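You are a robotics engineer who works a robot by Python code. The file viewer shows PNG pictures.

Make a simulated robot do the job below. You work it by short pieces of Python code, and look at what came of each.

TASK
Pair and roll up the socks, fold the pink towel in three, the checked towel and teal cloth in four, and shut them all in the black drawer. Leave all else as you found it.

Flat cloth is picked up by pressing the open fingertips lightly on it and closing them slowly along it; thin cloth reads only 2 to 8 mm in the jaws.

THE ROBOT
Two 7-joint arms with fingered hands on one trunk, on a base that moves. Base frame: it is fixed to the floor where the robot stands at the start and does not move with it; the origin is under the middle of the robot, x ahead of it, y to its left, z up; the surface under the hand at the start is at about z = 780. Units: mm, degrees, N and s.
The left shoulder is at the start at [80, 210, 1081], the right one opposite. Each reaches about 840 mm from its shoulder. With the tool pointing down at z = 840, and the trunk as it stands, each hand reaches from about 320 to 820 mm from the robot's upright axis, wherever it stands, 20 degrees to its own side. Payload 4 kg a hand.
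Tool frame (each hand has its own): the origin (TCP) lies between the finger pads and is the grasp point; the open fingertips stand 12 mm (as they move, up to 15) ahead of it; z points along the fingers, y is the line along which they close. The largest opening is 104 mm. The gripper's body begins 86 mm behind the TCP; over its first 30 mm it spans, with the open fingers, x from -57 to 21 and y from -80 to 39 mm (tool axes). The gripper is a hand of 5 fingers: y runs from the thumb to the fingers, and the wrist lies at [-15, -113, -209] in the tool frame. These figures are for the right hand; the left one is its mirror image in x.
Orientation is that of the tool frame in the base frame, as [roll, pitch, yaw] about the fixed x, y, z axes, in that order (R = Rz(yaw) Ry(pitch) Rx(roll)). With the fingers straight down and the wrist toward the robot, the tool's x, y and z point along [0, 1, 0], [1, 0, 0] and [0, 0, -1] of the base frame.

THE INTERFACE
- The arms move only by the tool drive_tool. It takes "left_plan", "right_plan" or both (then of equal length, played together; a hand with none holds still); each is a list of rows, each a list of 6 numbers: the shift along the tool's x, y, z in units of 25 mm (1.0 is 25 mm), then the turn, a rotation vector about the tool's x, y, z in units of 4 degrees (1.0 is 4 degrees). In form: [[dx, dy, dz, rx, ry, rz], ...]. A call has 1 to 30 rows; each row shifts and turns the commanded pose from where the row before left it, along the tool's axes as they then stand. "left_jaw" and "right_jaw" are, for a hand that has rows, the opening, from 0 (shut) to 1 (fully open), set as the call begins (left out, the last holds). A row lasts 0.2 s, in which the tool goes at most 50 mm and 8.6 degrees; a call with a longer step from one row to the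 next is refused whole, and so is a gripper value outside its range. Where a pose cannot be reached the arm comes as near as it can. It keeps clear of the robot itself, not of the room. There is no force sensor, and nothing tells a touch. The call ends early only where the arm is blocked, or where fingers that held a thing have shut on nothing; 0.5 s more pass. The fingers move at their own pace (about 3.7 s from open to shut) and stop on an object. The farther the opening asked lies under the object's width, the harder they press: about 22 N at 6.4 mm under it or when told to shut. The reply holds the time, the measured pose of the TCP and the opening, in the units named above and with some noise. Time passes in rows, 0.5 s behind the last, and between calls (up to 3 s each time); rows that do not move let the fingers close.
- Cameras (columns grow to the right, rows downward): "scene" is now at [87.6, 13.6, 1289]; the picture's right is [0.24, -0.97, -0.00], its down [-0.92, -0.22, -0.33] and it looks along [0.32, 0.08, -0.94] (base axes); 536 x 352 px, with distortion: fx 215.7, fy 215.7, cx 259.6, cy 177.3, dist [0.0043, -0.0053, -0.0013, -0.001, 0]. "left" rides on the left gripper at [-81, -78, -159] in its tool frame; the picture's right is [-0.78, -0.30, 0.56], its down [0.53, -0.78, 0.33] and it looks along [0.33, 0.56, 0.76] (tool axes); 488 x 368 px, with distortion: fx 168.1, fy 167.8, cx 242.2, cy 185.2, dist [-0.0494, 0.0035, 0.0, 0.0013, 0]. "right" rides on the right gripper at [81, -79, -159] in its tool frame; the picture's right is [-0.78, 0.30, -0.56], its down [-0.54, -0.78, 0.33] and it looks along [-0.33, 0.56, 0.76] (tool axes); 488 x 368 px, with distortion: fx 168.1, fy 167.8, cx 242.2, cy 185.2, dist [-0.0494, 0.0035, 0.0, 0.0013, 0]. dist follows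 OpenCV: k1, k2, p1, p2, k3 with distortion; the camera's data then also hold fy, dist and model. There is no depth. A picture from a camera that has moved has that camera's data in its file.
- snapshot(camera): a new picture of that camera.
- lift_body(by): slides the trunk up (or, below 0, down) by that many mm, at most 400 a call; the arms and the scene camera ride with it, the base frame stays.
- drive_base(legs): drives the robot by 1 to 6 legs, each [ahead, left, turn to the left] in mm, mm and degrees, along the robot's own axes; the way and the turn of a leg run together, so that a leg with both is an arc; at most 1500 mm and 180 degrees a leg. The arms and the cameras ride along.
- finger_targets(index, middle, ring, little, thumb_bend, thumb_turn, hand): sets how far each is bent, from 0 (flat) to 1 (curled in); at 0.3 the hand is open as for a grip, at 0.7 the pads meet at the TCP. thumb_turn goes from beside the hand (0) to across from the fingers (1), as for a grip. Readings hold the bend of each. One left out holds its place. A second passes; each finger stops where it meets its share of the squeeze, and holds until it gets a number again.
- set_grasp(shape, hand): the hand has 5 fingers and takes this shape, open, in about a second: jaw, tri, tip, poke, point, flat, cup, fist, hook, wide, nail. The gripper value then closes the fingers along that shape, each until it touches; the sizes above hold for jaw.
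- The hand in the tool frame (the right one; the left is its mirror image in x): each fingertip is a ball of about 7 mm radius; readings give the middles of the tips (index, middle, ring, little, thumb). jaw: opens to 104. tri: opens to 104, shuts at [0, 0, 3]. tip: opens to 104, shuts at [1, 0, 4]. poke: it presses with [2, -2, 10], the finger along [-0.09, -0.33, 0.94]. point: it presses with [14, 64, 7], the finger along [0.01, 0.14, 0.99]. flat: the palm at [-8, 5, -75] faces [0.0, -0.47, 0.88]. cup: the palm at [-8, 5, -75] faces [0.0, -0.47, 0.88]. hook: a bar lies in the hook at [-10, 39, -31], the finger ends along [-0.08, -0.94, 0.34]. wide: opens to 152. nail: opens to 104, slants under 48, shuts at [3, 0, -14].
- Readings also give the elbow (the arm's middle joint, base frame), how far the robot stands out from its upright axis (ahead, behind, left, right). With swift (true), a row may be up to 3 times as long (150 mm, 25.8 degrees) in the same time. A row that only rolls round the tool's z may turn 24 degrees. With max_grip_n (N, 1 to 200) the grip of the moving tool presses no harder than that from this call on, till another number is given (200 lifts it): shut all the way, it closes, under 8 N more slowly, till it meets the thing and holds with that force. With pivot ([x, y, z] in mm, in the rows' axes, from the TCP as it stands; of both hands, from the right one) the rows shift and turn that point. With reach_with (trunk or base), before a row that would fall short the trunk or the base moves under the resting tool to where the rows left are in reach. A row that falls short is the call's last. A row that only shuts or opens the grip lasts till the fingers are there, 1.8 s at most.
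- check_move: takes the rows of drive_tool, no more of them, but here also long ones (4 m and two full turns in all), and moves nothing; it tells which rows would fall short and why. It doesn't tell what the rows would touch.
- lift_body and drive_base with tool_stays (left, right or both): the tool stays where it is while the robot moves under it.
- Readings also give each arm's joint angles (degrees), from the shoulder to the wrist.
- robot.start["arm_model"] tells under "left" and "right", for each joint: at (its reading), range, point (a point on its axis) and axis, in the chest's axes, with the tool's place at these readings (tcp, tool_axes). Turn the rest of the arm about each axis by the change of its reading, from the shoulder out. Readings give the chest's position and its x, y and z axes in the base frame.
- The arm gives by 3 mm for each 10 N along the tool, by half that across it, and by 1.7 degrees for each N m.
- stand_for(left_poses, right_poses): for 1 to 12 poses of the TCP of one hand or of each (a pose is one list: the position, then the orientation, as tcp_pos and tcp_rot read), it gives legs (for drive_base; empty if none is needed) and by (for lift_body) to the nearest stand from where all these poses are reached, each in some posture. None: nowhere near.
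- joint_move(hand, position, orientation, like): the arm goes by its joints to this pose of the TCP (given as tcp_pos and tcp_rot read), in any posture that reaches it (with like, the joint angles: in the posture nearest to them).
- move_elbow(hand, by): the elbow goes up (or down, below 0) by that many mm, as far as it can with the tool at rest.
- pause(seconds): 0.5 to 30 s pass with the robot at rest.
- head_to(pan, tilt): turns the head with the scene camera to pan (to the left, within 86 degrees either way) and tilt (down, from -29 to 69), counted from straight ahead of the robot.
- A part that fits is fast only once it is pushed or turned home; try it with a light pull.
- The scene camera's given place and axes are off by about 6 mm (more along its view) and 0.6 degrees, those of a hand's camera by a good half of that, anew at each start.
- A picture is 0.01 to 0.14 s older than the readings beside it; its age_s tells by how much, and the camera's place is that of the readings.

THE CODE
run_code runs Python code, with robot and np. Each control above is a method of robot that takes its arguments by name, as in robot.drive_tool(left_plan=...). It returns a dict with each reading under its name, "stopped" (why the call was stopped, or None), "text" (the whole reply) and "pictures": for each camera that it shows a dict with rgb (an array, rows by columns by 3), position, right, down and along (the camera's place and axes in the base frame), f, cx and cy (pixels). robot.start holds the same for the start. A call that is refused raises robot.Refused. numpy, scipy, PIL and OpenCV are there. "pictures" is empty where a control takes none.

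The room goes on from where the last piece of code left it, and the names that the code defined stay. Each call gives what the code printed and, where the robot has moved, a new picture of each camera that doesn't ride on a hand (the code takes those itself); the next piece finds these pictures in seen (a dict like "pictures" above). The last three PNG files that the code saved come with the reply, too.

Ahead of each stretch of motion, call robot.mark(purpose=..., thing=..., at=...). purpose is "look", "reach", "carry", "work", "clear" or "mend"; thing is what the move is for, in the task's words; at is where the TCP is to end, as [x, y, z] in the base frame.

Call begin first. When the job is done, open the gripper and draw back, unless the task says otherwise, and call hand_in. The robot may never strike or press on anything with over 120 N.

Request:
begin()

```text
The code runs in /workdir/runs/start0.
t: 0.0
left_tcp_pos: [537.2, 232.8, 844.0]
left_tcp_rot: [-179.9, 0.0, 90.0]
left_width: 103.6
left_shape: jaw
left_bend: [0.3, 0.3, 0.3, 0.3, 0.3, 0.97]
left_fingertips: [[-6.4, 58.3, 3.0], [11.6, 59.3, 3.6], [27.5, 59.7, -0.6], [43.0, 57.2, -19.2], [-0.6, -59.4, 2.0]]
left_joint angles: [8.8, 34.4, -3.3, 102.5, 5.2, -99.8, -2.8]
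left_elbow: [231.0, 235.0, 822.0]
right_tcp_pos: [495.0, -109.5, 793.0]
right_tcp_rot: [-179.8, 0.0, 90.0]
right_width: 103.6
right_shape: jaw
right_bend: [0.3, 0.3, 0.3, 0.3, 0.3, 0.97]
right_fingertips: [[6.3, 58.4, 3.0], [-10.9, 60.0, 4.2], [-27.1, 59.1, -0.4], [-43.3, 56.6, -19.1], [0.2, -59.2, 2.1]]
right_joint angles: [-8.4, 22.3, -9.0, 107.9, -7.2, -94.4, 14.9]
right_elbow: [175.0, -199.0, 796.0]
trunk travel left (down, up): [-456.0, 384.0]
robot x, y, heading: [1.1, 1.6, 0.1]
stands out: [610.0, 270.0, 300.0, 280.0]
chest position: [2.8, 0.3, 1081.1]
chest axes: [[1.0, 0.0, -0.0027], [0.0, 1.0, -0.0003], [0.0027, 0.0003, 1.0]]
head pan, tilt: [13.7, 70.3]
at 0 s; pictures: scene
```

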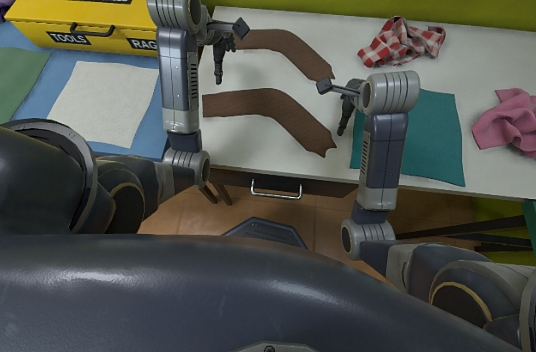

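```python
import numpy as np, cv2, os
from PIL import Image
print(robot.start.keys())
print({k:(v if k!='pictures' else None) for k,v in robot.start.items() if k not in('text',)})
def save(p,name,s=2):
    im=Image.fromarray(p['rgb']); im=im.resize((int(im.width*s),int(im.height*s)),Image.LANCZOS); im.save(name)
P={}
for c in ['scene','left','right']:
    r=robot.snapshot(camera=c); P[c]=r['pictures'][c]; save(P[c],c+'.png',3 if c=='scene' else 2)
    print({k:v for k,v in P[c].items() if k!='rgb'})
```

```text
dict_keys(['stopped', 'text', 't', 'left_tcp_pos', 'left_tcp_rot', 'left_width', 'left_shape', 'left_bend', 'left_fingertips', 'left_joint angles', 'left_elbow', 'right_tcp_pos', 'right_tcp_rot', 'right_width', 'right_shape', 'right_bend', 'right_fingertips', 'right_joint angles', 'right_elbow', 'trunk travel left (down, up)', 'robot x, y, heading', 'stands out', 'chest position', 'chest axes', 'head pan, tilt', 'pictures', 'arm_model'])
{'stopped': None, 't': 0.0, 'left_tcp_pos': [537.2, 232.8, 844.0], 'left_tcp_rot': [-179.9, 0.0, 90.0], 'left_width': 103.6, 'left_shape': 'jaw', 'left_bend': [0.3, 0.3, 0.3, 0.3, 0.3, 0.97], 'left_fingertips': [[-6.4, 58.3, 3.0], [11.6, 59.3, 3.6], [27.5, 59.7, -0.6], [43.0, 57.2, -19.2], [-0.6, -59.4, 2.0]], 'left_joint angles': [8.8, 34.4, -3.3, 102.5, 5.2, -99.8, -2.8], 'left_elbow': [231.0, 235.0, 822.0], 'right_tcp_pos': [495.0, -109.5, 793.0], 'right_tcp_rot': [-179.8, 0.0, 90.0], 'right_width': 103.6, 'right_shape': 'jaw', 'right_bend': [0.3, 0.3, 0.3, 0.3, 0.3, 0.97], 'right_fingertips': [[6.3, 58.4, 3.0], [-10.9, 60.0, 4.2], [-27.1, 59.1, -0.4], [-43.3, 56.6, -19.1], [0.2, -59.2, 2.1]], 'right_joint angles': [-8.4, 22.3, -9.0, 107.9, -7.2, -94.4, 14.9], 'right_elbow': [175.0, -199.0, 796.0], 'trunk travel left (down, up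)': [-456.0, 384.0], 'robot x, y, heading': [1.1, 1.6, 0.1], 'stands out': [610.0, 270.0, 300.0, 280.0], 'chest position': [2.8, 0.3, 1081.1], 'chest axes': [[1.0, 0.0, -0.0027], [0.0, 1.0, -0.0003], [0.0027, 0.0003, 1.0]], 'head pan, tilt': [13.7, 70.3], 'pictures': None, 'arm_model': {'left': {'at': [8.82, 34.39, -3.3, 102.49, 5.18, -99.81, -2.85], 'range': [[-107.0, 107.0], [-66.0, 124.0], [-147.0, 147.0], [2.0, 147.0], [-164.0, 164.0], [-115.0, 115.0], [-172.0, 172.0]], 'point': [[76.9, 209.7, 70.4], [77.1, 209.7, 0.4], [127.6, 217.5, -73.8], [228.8, 234.4, -258.1], [279.7, 237.1, -174.3], [418.6, 247.0, -25.2], [460.9, 247.1, -80.9]], 'axis': [[-0.0027, -0.0003, 1.0], [0.1533, -0.9882, 0.0001], [-0.5604, -0.0868, 0.8237], [0.1062, -0.9938, -0.0325], [-0.6808, -0.0489, -0.7308], [0.0403, -0.9988, 0.0292], [-0.6046, -0.0011, 0.7965]], 'slides': [False, False, False, False, False, False, False], 'tcp': [532.8, 232.3, -234.0], 'tool_axes': [[-0.0008, 1.0, 0.0008], [1.0, 0.0008, 0.0035], [0.0035, 0.0008, -1.0]]}, 'right': {'at': [-8.41, 22.3, -8.97, 107.87, -7.21, -94.37, 14.91], 'range': [[-107.0, 107.0], [-66.0, 124.0], [-147.0, 147.0], [2.0, 147.0], [-164.0, 164.0], [-115.0, 115.0], [-172.0, 172.0]], 'point': [[76.9, -210.3, 70.2], [77.1, -210.3, 0.2], [111.1, -205.3, -82.9], [172.9, -199.3, -284.6], [229.6, -177.5, -207.6], [376.8, -125.1, -76.5], [419.1, -125.1, -132.3]], 'axis': [[0.0027, 0.0003, -1.0], [0.1462, -0.9892, 0.0001], [0.3779, 0.0557, -0.9242], [0.287, -0.9561, 0.0597], [0.7218, 0.2568, 0.6427], [0.2057, -0.9662, 0.1551], [0.6039, 0.0006, -0.797]], 'slides': [False, False, False, False, False, False, False], 'tcp': [490.8, -110.0, -285.4], 'tool_axes': [[-0.0007, 1.0, 0.0003], [1.0, 0.0007, 0.0027], [0.0027, 0.0003, -1.0]]}}}
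{'position': array([  87.6,   13.6, 1289. ]), 'right': array([ 2.364e-01, -9.717e-01, -4.000e-04]), 'down': array([-0.9159, -0.2227, -0.334 ]), 'along': array([ 0.3245,  0.0793, -0.9426]), 'f': 215.7, 'cx': 259.6, 'cy': 177.3, 'fy': 215.7, 'dist': array([ 0.0043, -0.0053, -0.0013, -0.001 ,  0.    ]), 'model': 'radial', 'age_s': 0.029}
{'position': array([ 459.3,  150.4, 1002. ]), 'right': array([-0.2967, -0.7761, -0.5564]), 'down': array([-0.7783,  0.5342, -0.3302]), 'along': array([ 0.5535,  0.3351, -0.7625]), 'f': 168.1, 'cx': 242.2, 'cy': 185.2, 'fy': 167.8, 'dist': array([-0.0494,  0.0035,  0.    ,  0.0013,  0.    ]), 'model': 'radial', 'age_s': 0.046}
{'position': array([416.6, -28.2, 951.9]), 'right': array([ 0.2987, -0.7758,  0.5558]), 'down': array([-0.7773, -0.5357, -0.33  ]), 'along': array([ 0.5537, -0.3334, -0.763 ]), 'f': 168.1, 'cx': 242.2, 'cy': 185.2, 'fy': 167.8, 'dist': array([-0.0494,  0.0035,  0.    ,  0.0013,  0.    ]), 'model': 'radial', 'age_s': 0.041}
at 0 s; pictures: scene.png, left.png, right.png
```

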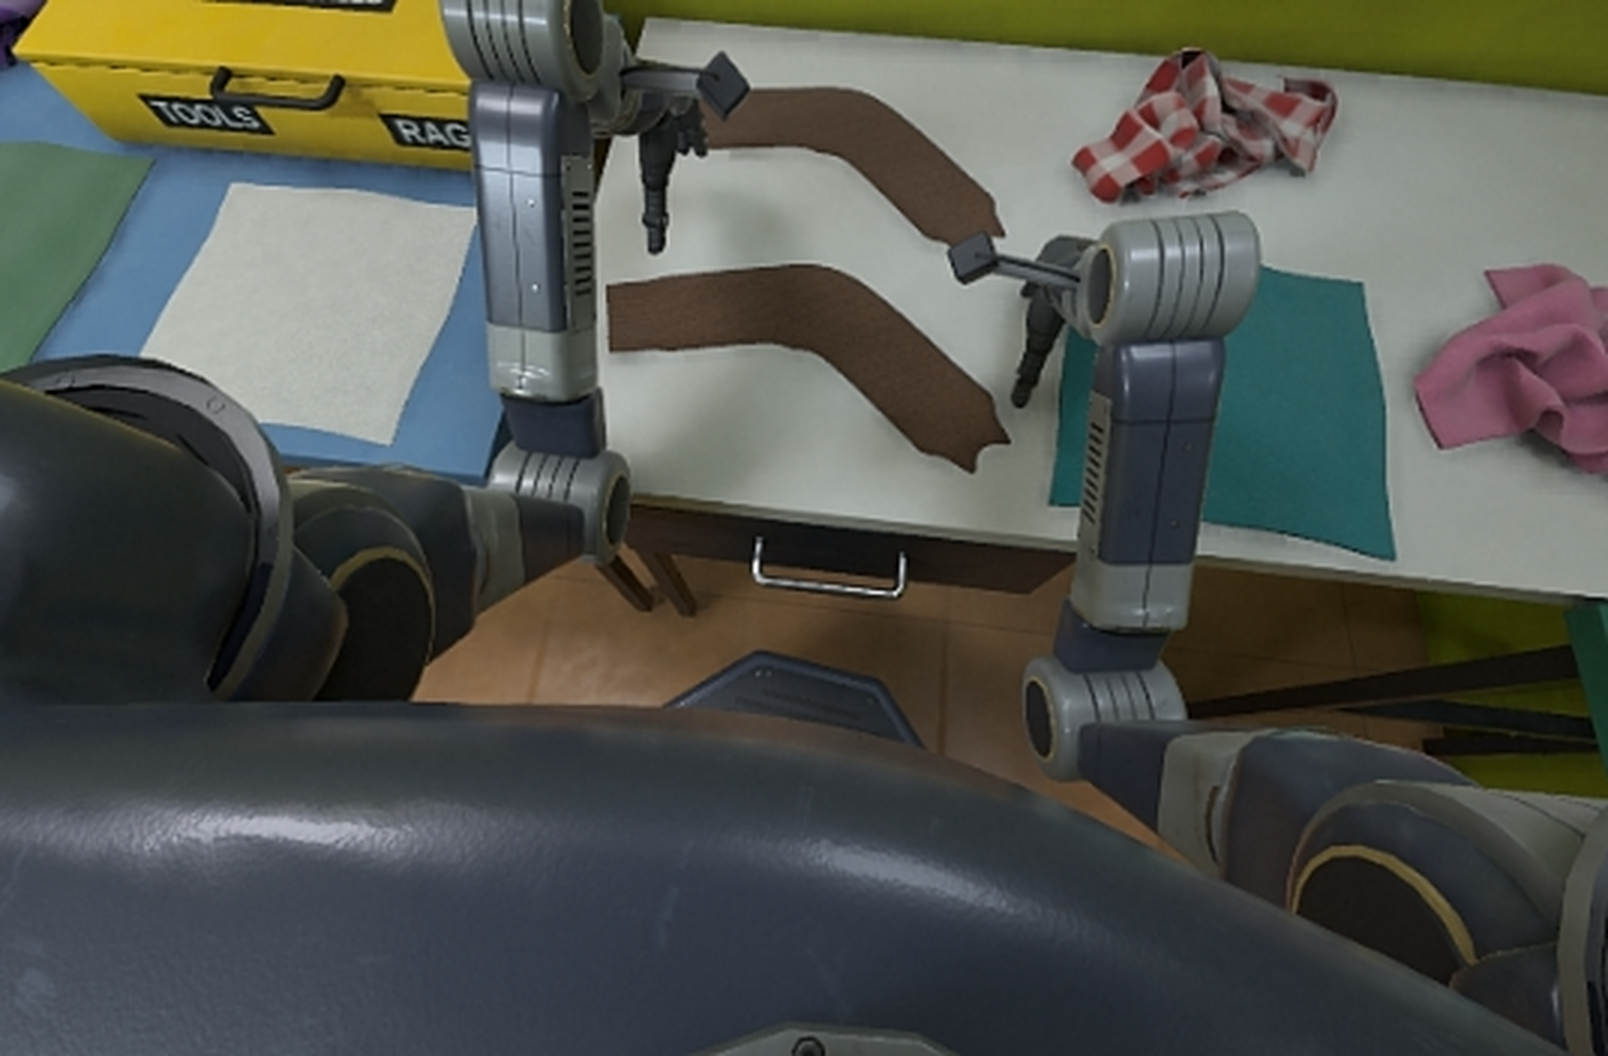

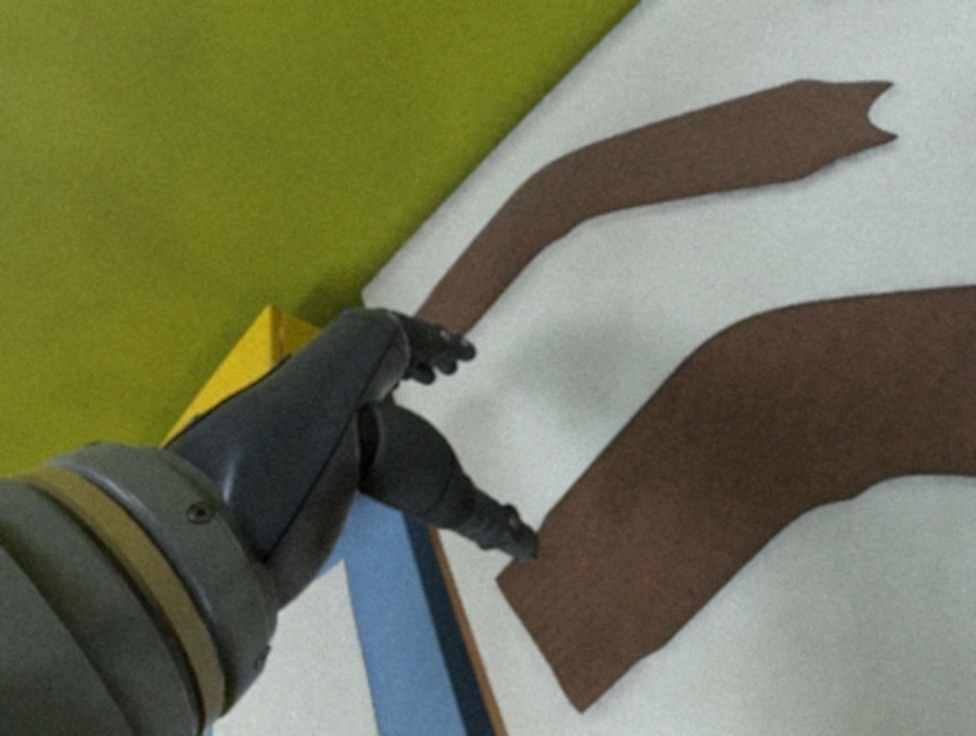

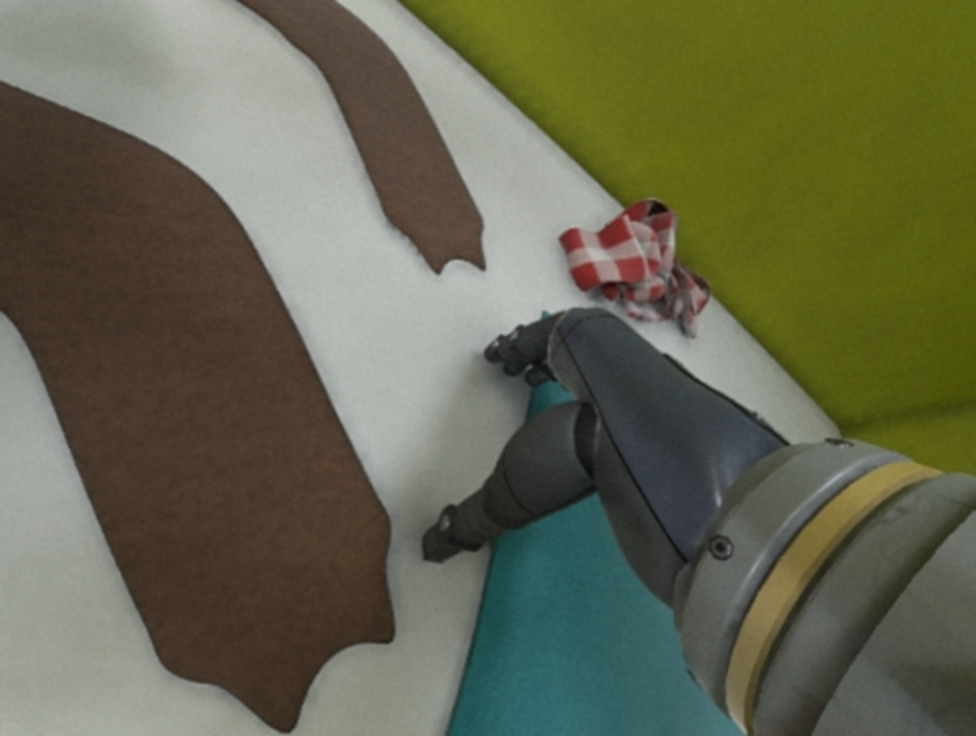

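```python
from scipy.spatial.transform import Rotation as Rot
def camK(p): return np.array([[p['f'],0,p['cx']],[0,p.get('fy',p['f']),p['cy']],[0,0,1.]]), np.array(p.get('dist',np.zeros(5)),float)
def camR(p):
    M=np.array([p['right'],p['down'],p['along']],float)
    u,s,vt=np.linalg.svd(M); return u@vt
def ray(p,uv):
    K,d=camK(p); uv=np.array(uv,float).reshape(-1,1,2)
    n=cv2.undistortPointsIter(uv,K,d,None,None,(3,50,1e-8)).reshape(-1,2)
    v=np.c_[n,np.ones(len(n))]@camR(p)
    return v/np.linalg.norm(v,axis=1,keepdims=True)
def bp(p,uv,z):
    v=ray(p,uv); o=np.array(p['position'],float)
    return o+v*((z-o[2])/v[:,2])[:,None]
def proj(p,X):
    X=np.array(X,float).reshape(-1,3); K,d=camK(p)
    c=(X-p['position'])@camR(p).T
    x=c[:,0]/c[:,2]; y=c[:,1]/c[:,2]; r2=x*x+y*y
    k1,k2,p1,p2,k3=d; f=1+k1*r2+k2*r2**2+k3*r2**3
    xd=x*f+2*p1*x*y+p2*(r2+2*x*x); yd=y*f+p1*(r2+2*y*y)+2*p2*x*y
    uv=np.c_[K[0,0]*xd+K[0,2],K[1,1]*yd+K[1,2]]
    uv[(c[:,2]<=1)|(r2>5.5)]=-1e4
    return uv
def tri(obs):
    A=np.zeros((3,3));b=np.zeros(3)
    for p,uv in obs:
        v=ray(p,uv)[0]; M=np.eye(3)-np.outer(v,v); A+=M; b+=M@p['position']
    X=np.linalg.solve(A,b)
    return X,[float(np.linalg.norm(proj(p,X)[0]-uv)) for p,uv in obs]
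def ortho(p,z,xr,yr,s=1.5,name=None,grid=50):
    xs=np.arange(xr[1],xr[0],-1/s); ys=np.arange(yr[1],yr[0],-1/s)
    Y,X=np.meshgrid(ys,xs)
    uv=proj(p,np.c_[X.ravel(),Y.ravel(),np.full(X.size,z)]).astype(np.float32)
    im=cv2.remap(p['rgb'],uv[:,0].reshape(X.shape),uv[:,1].reshape(X.shape),cv2.INTER_CUBIC)
    raw=im.copy()
    if grid:
        ov=im.copy()
        for x in range(int(np.ceil(xr[0]/grid))*grid,int(xr[1])+1,grid):
            r=int(round((xr[1]-x)*s)); cv2.line(ov,(0,r),(im.shape[1],r),(0,0,255),1)
        for y in range(int(np.ceil(yr[0]/grid))*grid,int(yr[1])+1,grid):
            c=int(round((yr[1]-y)*s)); cv2.line(ov,(c,0),(c,im.shape[0]),(0,0,255),1)
        im=cv2.addWeighted(ov,.25,im,.75,0)
        for x in range(int(np.ceil(xr[0]/grid))*grid,int(xr[1])+1,grid):
            r=int(round((xr[1]-x)*s)); cv2.putText(im,str(x),(2,r-2),0,.42,(255,255,0),1,cv2.LINE_AA)
        for y in range(int(np.ceil(yr[0]/grid))*grid,int(yr[1])+1,grid):
            c=int(round((yr[1]-y)*s)); cv2.putText(im,str(y),(c+2,12),0,.42,(255,255,0),1,cv2.LINE_AA)
    if name: Image.fromarray(im).save(name)
    return raw if name else im
def snap(c='scene'):
    return robot.snapshot(camera=c)['pictures'][c]
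robot.mark(purpose='look',thing='towels, socks and the black drawer',at=[495,-110,793])
r=robot.head_to(pan=-45,tilt=45); A1=snap(); save(A1,'a1.png',2.5)
r=robot.head_to(pan=45,tilt=40); A2=snap(); save(A2,'a2.png',2.5)
r=robot.head_to(pan=0,tilt=52); A3=snap(); save(A3,'a3.png',2.5)
print(r['text'])
```

```text
t: 5.2
left_tcp_pos: [537.2, 232.8, 844.3]
left_tcp_rot: [-179.8, 0.0, 90.0]
left_width: 103.6
left_shape: jaw
left_bend: [0.3, 0.3, 0.3, 0.3, 0.3, 0.97]
left_fingertips: [[-6.4, 58.3, 3.0], [11.6, 59.3, 3.6], [27.5, 59.7, -0.6], [43.0, 57.2, -19.2], [-0.6, -59.4, 2.0]]
left_joint angles: [8.8, 34.5, -3.3, 102.4, 5.2, -99.9, -2.8]
left_elbow: [231.0, 235.0, 823.0]
right_tcp_pos: [494.9, -109.5, 793.4]
right_tcp_rot: [-179.8, 0.0, 90.0]
right_width: 103.6
right_shape: jaw
right_bend: [0.3, 0.3, 0.3, 0.3, 0.3, 0.97]
right_fingertips: [[6.3, 58.4, 3.0], [-10.9, 60.0, 4.2], [-27.1, 59.1, -0.4], [-43.3, 56.6, -19.1], [0.2, -59.2, 2.1]]
right_joint angles: [-8.4, 22.4, -9.0, 107.8, -7.2, -94.5, 14.9]
right_elbow: [175.0, -199.0, 796.0]
trunk travel left (down, up): [-456.0, 384.0]
robot x, y, heading: [1.1, 1.6, 0.1]
stands out: [610.0, 270.0, 300.0, 280.0]
chest position: [2.6, 0.3, 1081.1]
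chest axes: [[1.0, 0.0, -0.0025], [0.0, 1.0, -0.0003], [0.0025, 0.0003, 1.0]]
head pan, tilt: [-0.1, 52.0]
at 5 s; pictures: scene, a1.png, a2.png, a3.png
```

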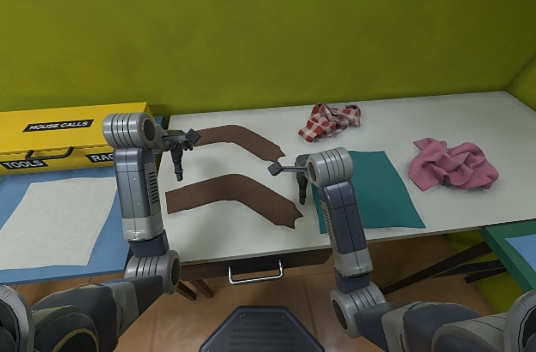

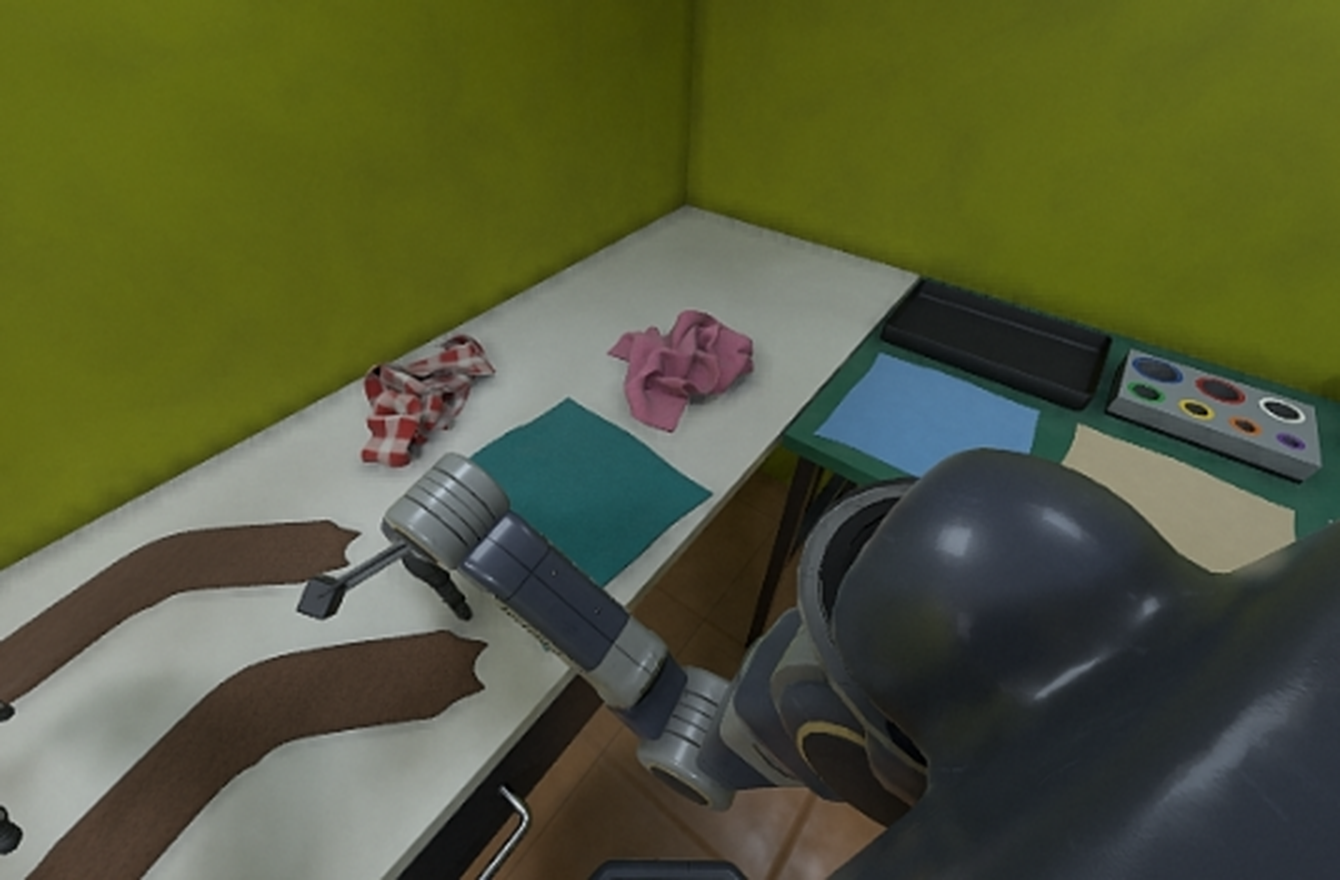

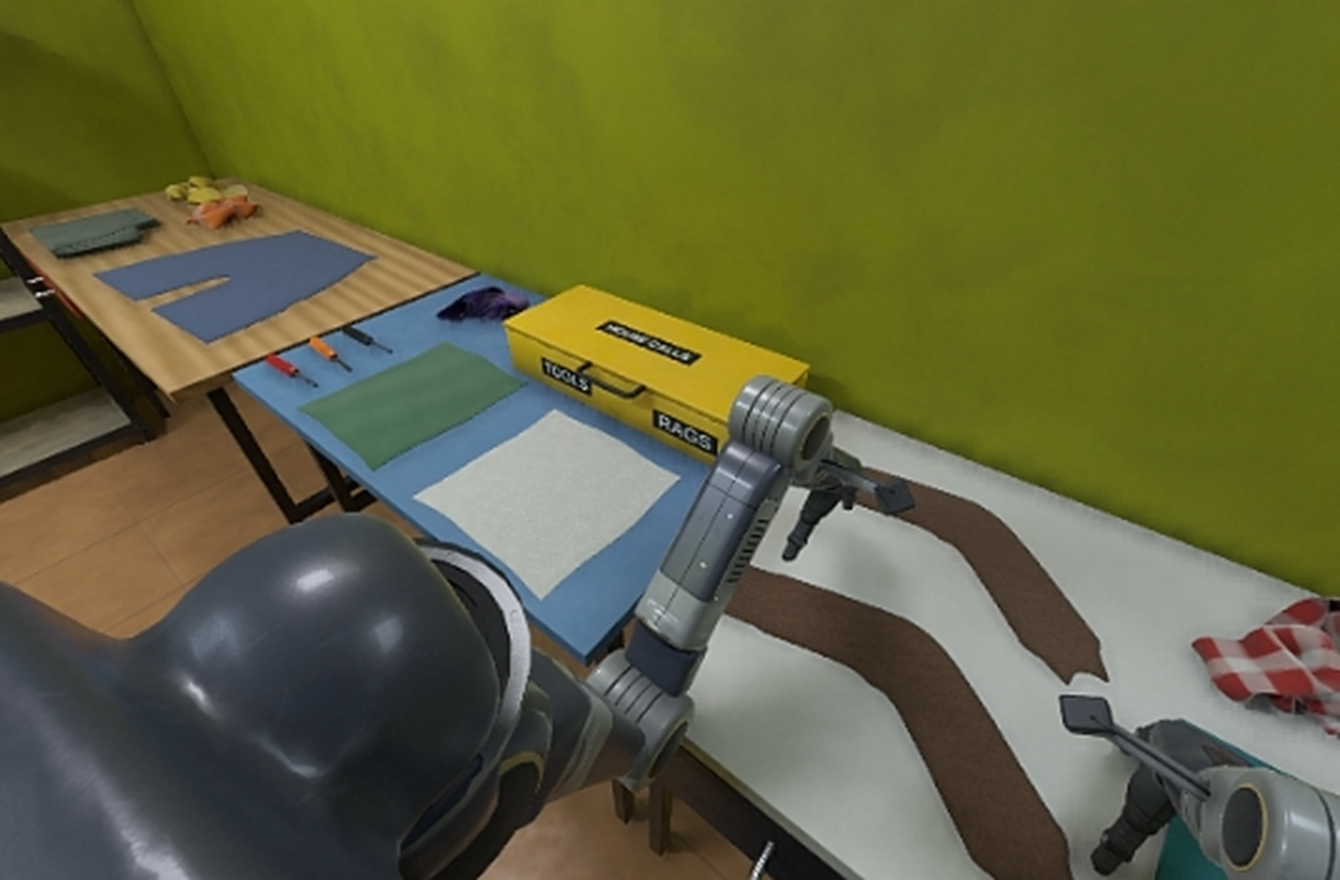

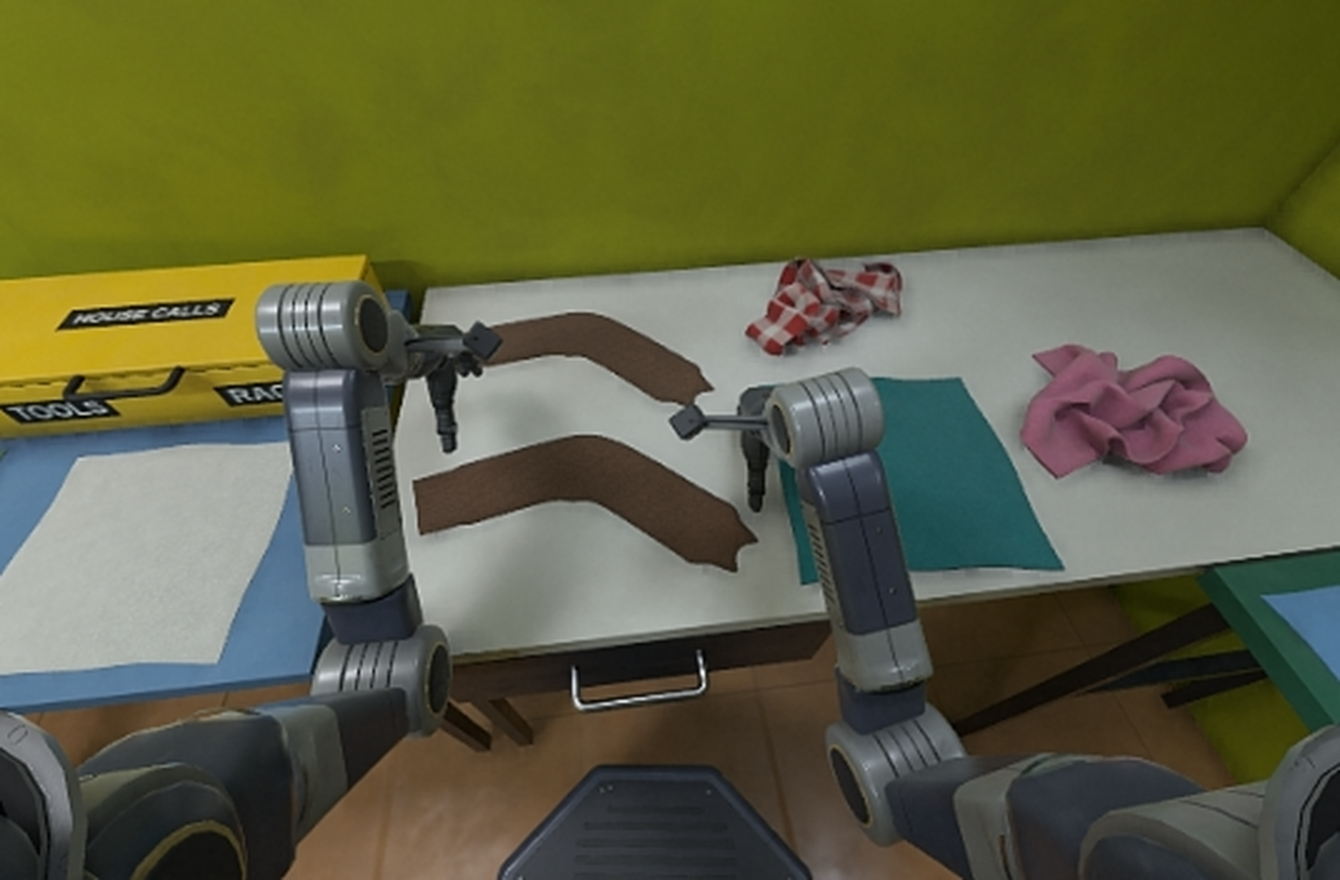

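```python
S0=P['scene'];L0=P['left'];R0=P['right']
def u(x,y,s): return np.array([(x+.5)/s-.5,(y+.5)/s-.5])
pts={
'near cuff far':[(S0,u(608,286,3)),(L0,u(497,580,2)),(A3,u(414,481,2.5))],
'near cuff near':[(S0,u(610,351,3)),(L0,u(582,712,2)),(A3,u(420,534,2.5))],
'near toe a':[(S0,u(1011,441,3)),(R0,u(393,641,2)),(A3,u(757,541,2.5))],
'near toe b':[(S0,u(974,473,3)),(R0,u(290,733,2)),(A3,u(736,572,2.5))],
'far toe a':[(S0,u(1004,236,3)),(R0,u(485,270,2)),(L0,u(893,83,2)),(A3,u(714,389,2.5))],
'far toe b':[(R0,u(439,275,2)),(L0,u(897,137,2))],
'table corner':[(S0,u(647,18,3)),(L0,u(362,292,2)),(A3,u(428,289,2.5))],
}
for k,o in pts.items():
    X,e=tri(o); print(k,X.round(1),np.round(e,1))
ortho(A3,780,(200,900),(-1100,450),1.0,'o1.png')
ortho(S0,780,(200,900),(-800,450),1.2,'o2.png')
ortho(A1,780,(100,900),(-1200,200),1.0,'o3.png')
```

```text
near cuff far [468.  280.  785.3] [2.2 7.6 1.5]
near cuff near [397.1 254.  785.9] [2.  8.2 1.4]
near toe a [ 391.6 -116.4  778.2] [2.1 7.2 0.6]
near toe b [354.2 -89.1 779.5] [1.8 8.9 0.8]
far toe a [630.8 -84.5 770.6] [1.3 5.8 1.7 1.5]
far toe b [589.5 -45.9 780. ] [1.6 2. ]
table corner [744.8 312.1 844.6] [0.3 2.5 1.3]
at 5 s; pictures: o1.png, o2.png, o3.png
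```

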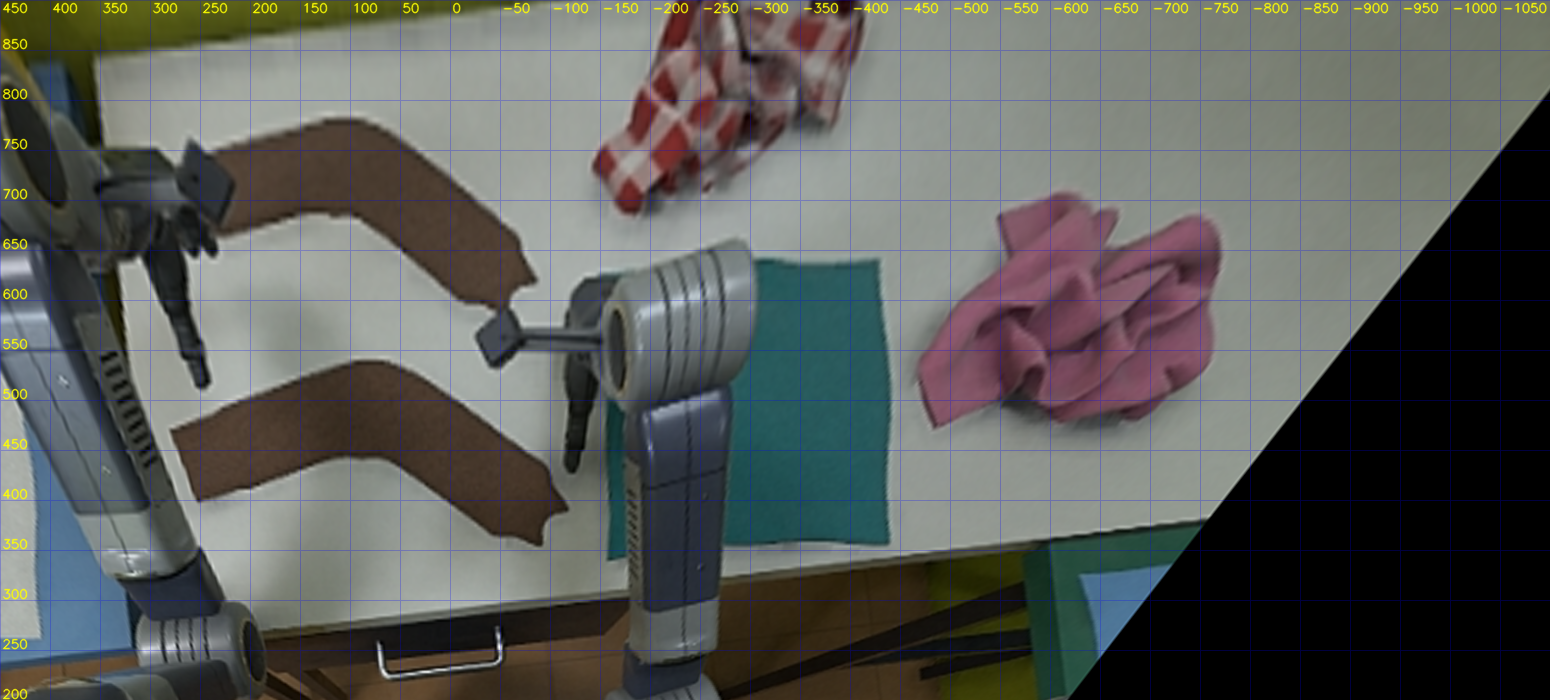

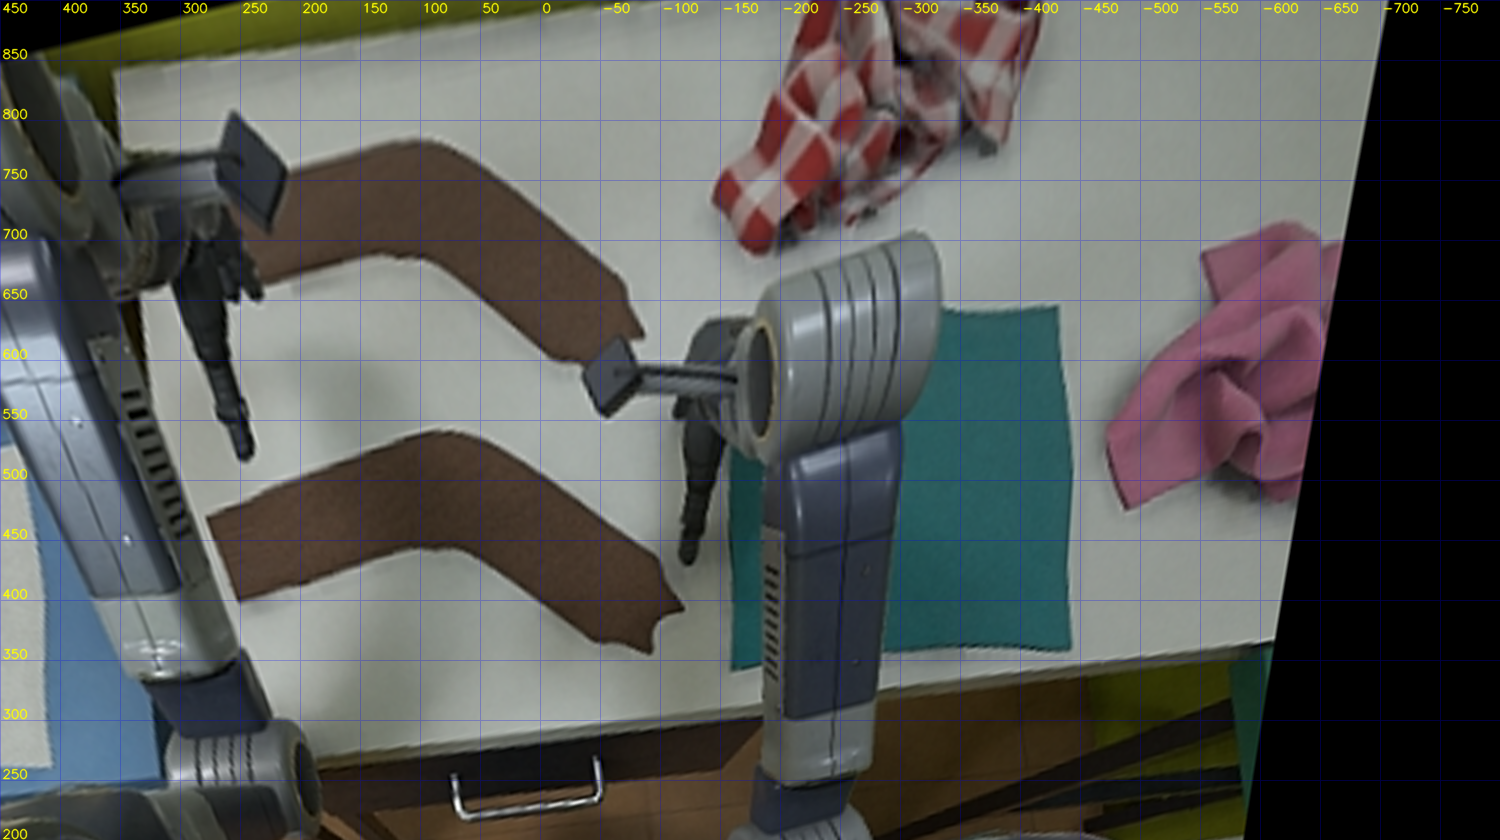

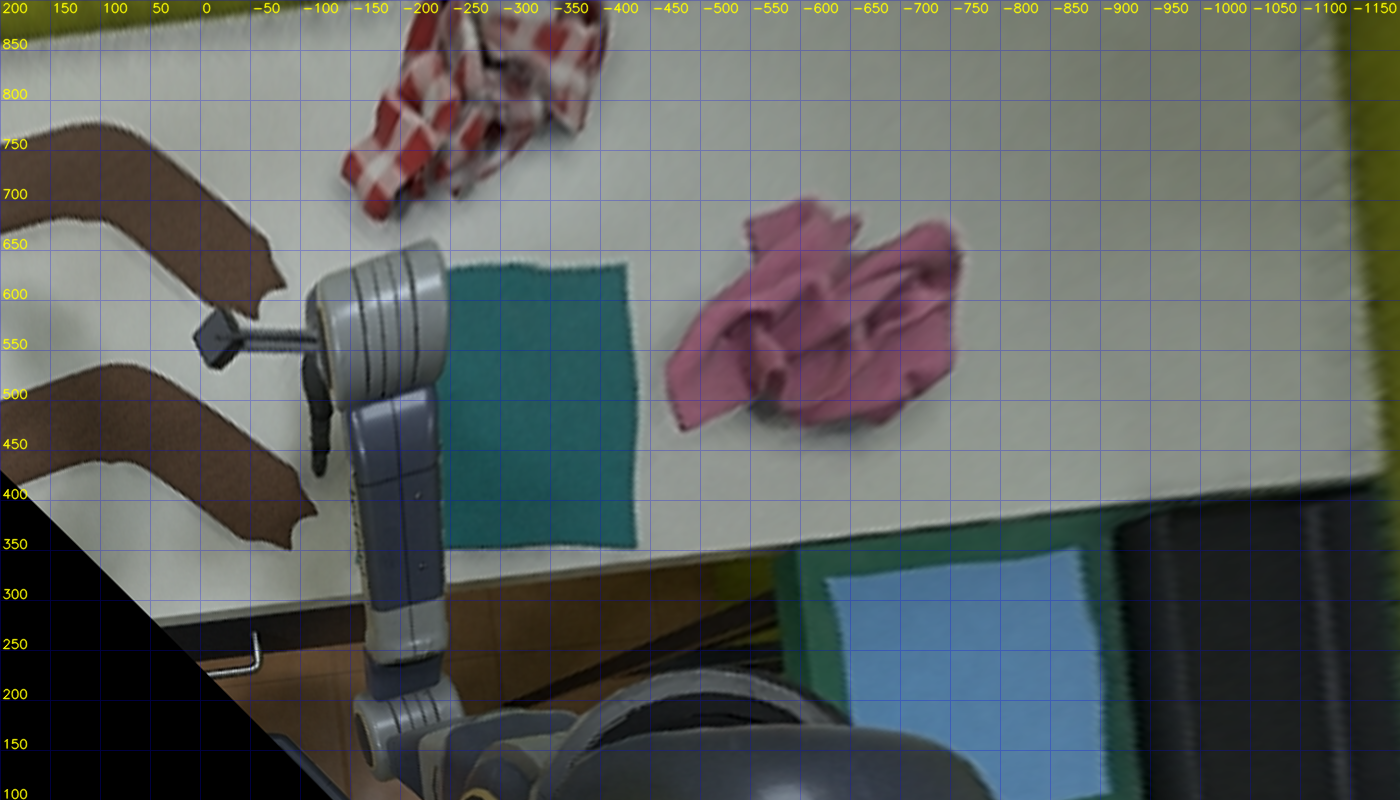

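```python
def Rm(rpy): return Rot.from_euler('xyz',rpy,degrees=True).as_matrix()
def tips(r,h): return np.array(r[h+'_tcp_pos'])+np.array(r[h+'_fingertips'])@Rm(r[h+'_tcp_rot']).T
def crop(p,box,s,marks=None,rad=None):
    x0,y0,x1,y1=box
    im=cv2.resize(p['rgb'][y0:y1,x0:x1],None,fx=s,fy=s,interpolation=cv2.INTER_CUBIC)
    if marks is not None:
        for X in marks:
            uv=proj(p,X)[0]; d=np.dot(X-p['position'],p['along'])
            c=(int(round((uv[0]-x0+.5)*s-.5)),int(round((uv[1]-y0+.5)*s-.5)))
            cv2.circle(im,c,max(2,int((rad or 0)*p['f']/d*s)),(255,0,0),1,cv2.LINE_AA)
    return im
st=robot.start
T=np.r_[tips(st,'left'),tips(st,'right')]
Image.fromarray(crop(A3,(150,110,330,230),8,T,7)).save('c1.png')
Image.fromarray(np.hstack([crop(L0,(170,140,300,300),5,T[:5],7),crop(R0,(190,140,320,300),5,T[5:],7)])).save('c2.png')
Image.fromarray(crop(S0,(180,20,380,160),7,T,7)).save('c3.png')
print(T.round(1))
```

```text
[[ 595.5  226.4  840.9]
 [ 596.5  244.4  840.3]
 [ 596.9  260.3  844.5]
 [ 594.4  275.8  863.1]
 [ 477.8  232.2  842.1]
 [ 553.4 -103.2  789.8]
 [ 555.  -120.4  788.6]
 [ 554.1 -136.6  793.2]
 [ 551.7 -152.8  811.9]
 [ 435.8 -109.3  791.1]]
at 5 s; pictures: c1.png, c2.png, c3.png
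```

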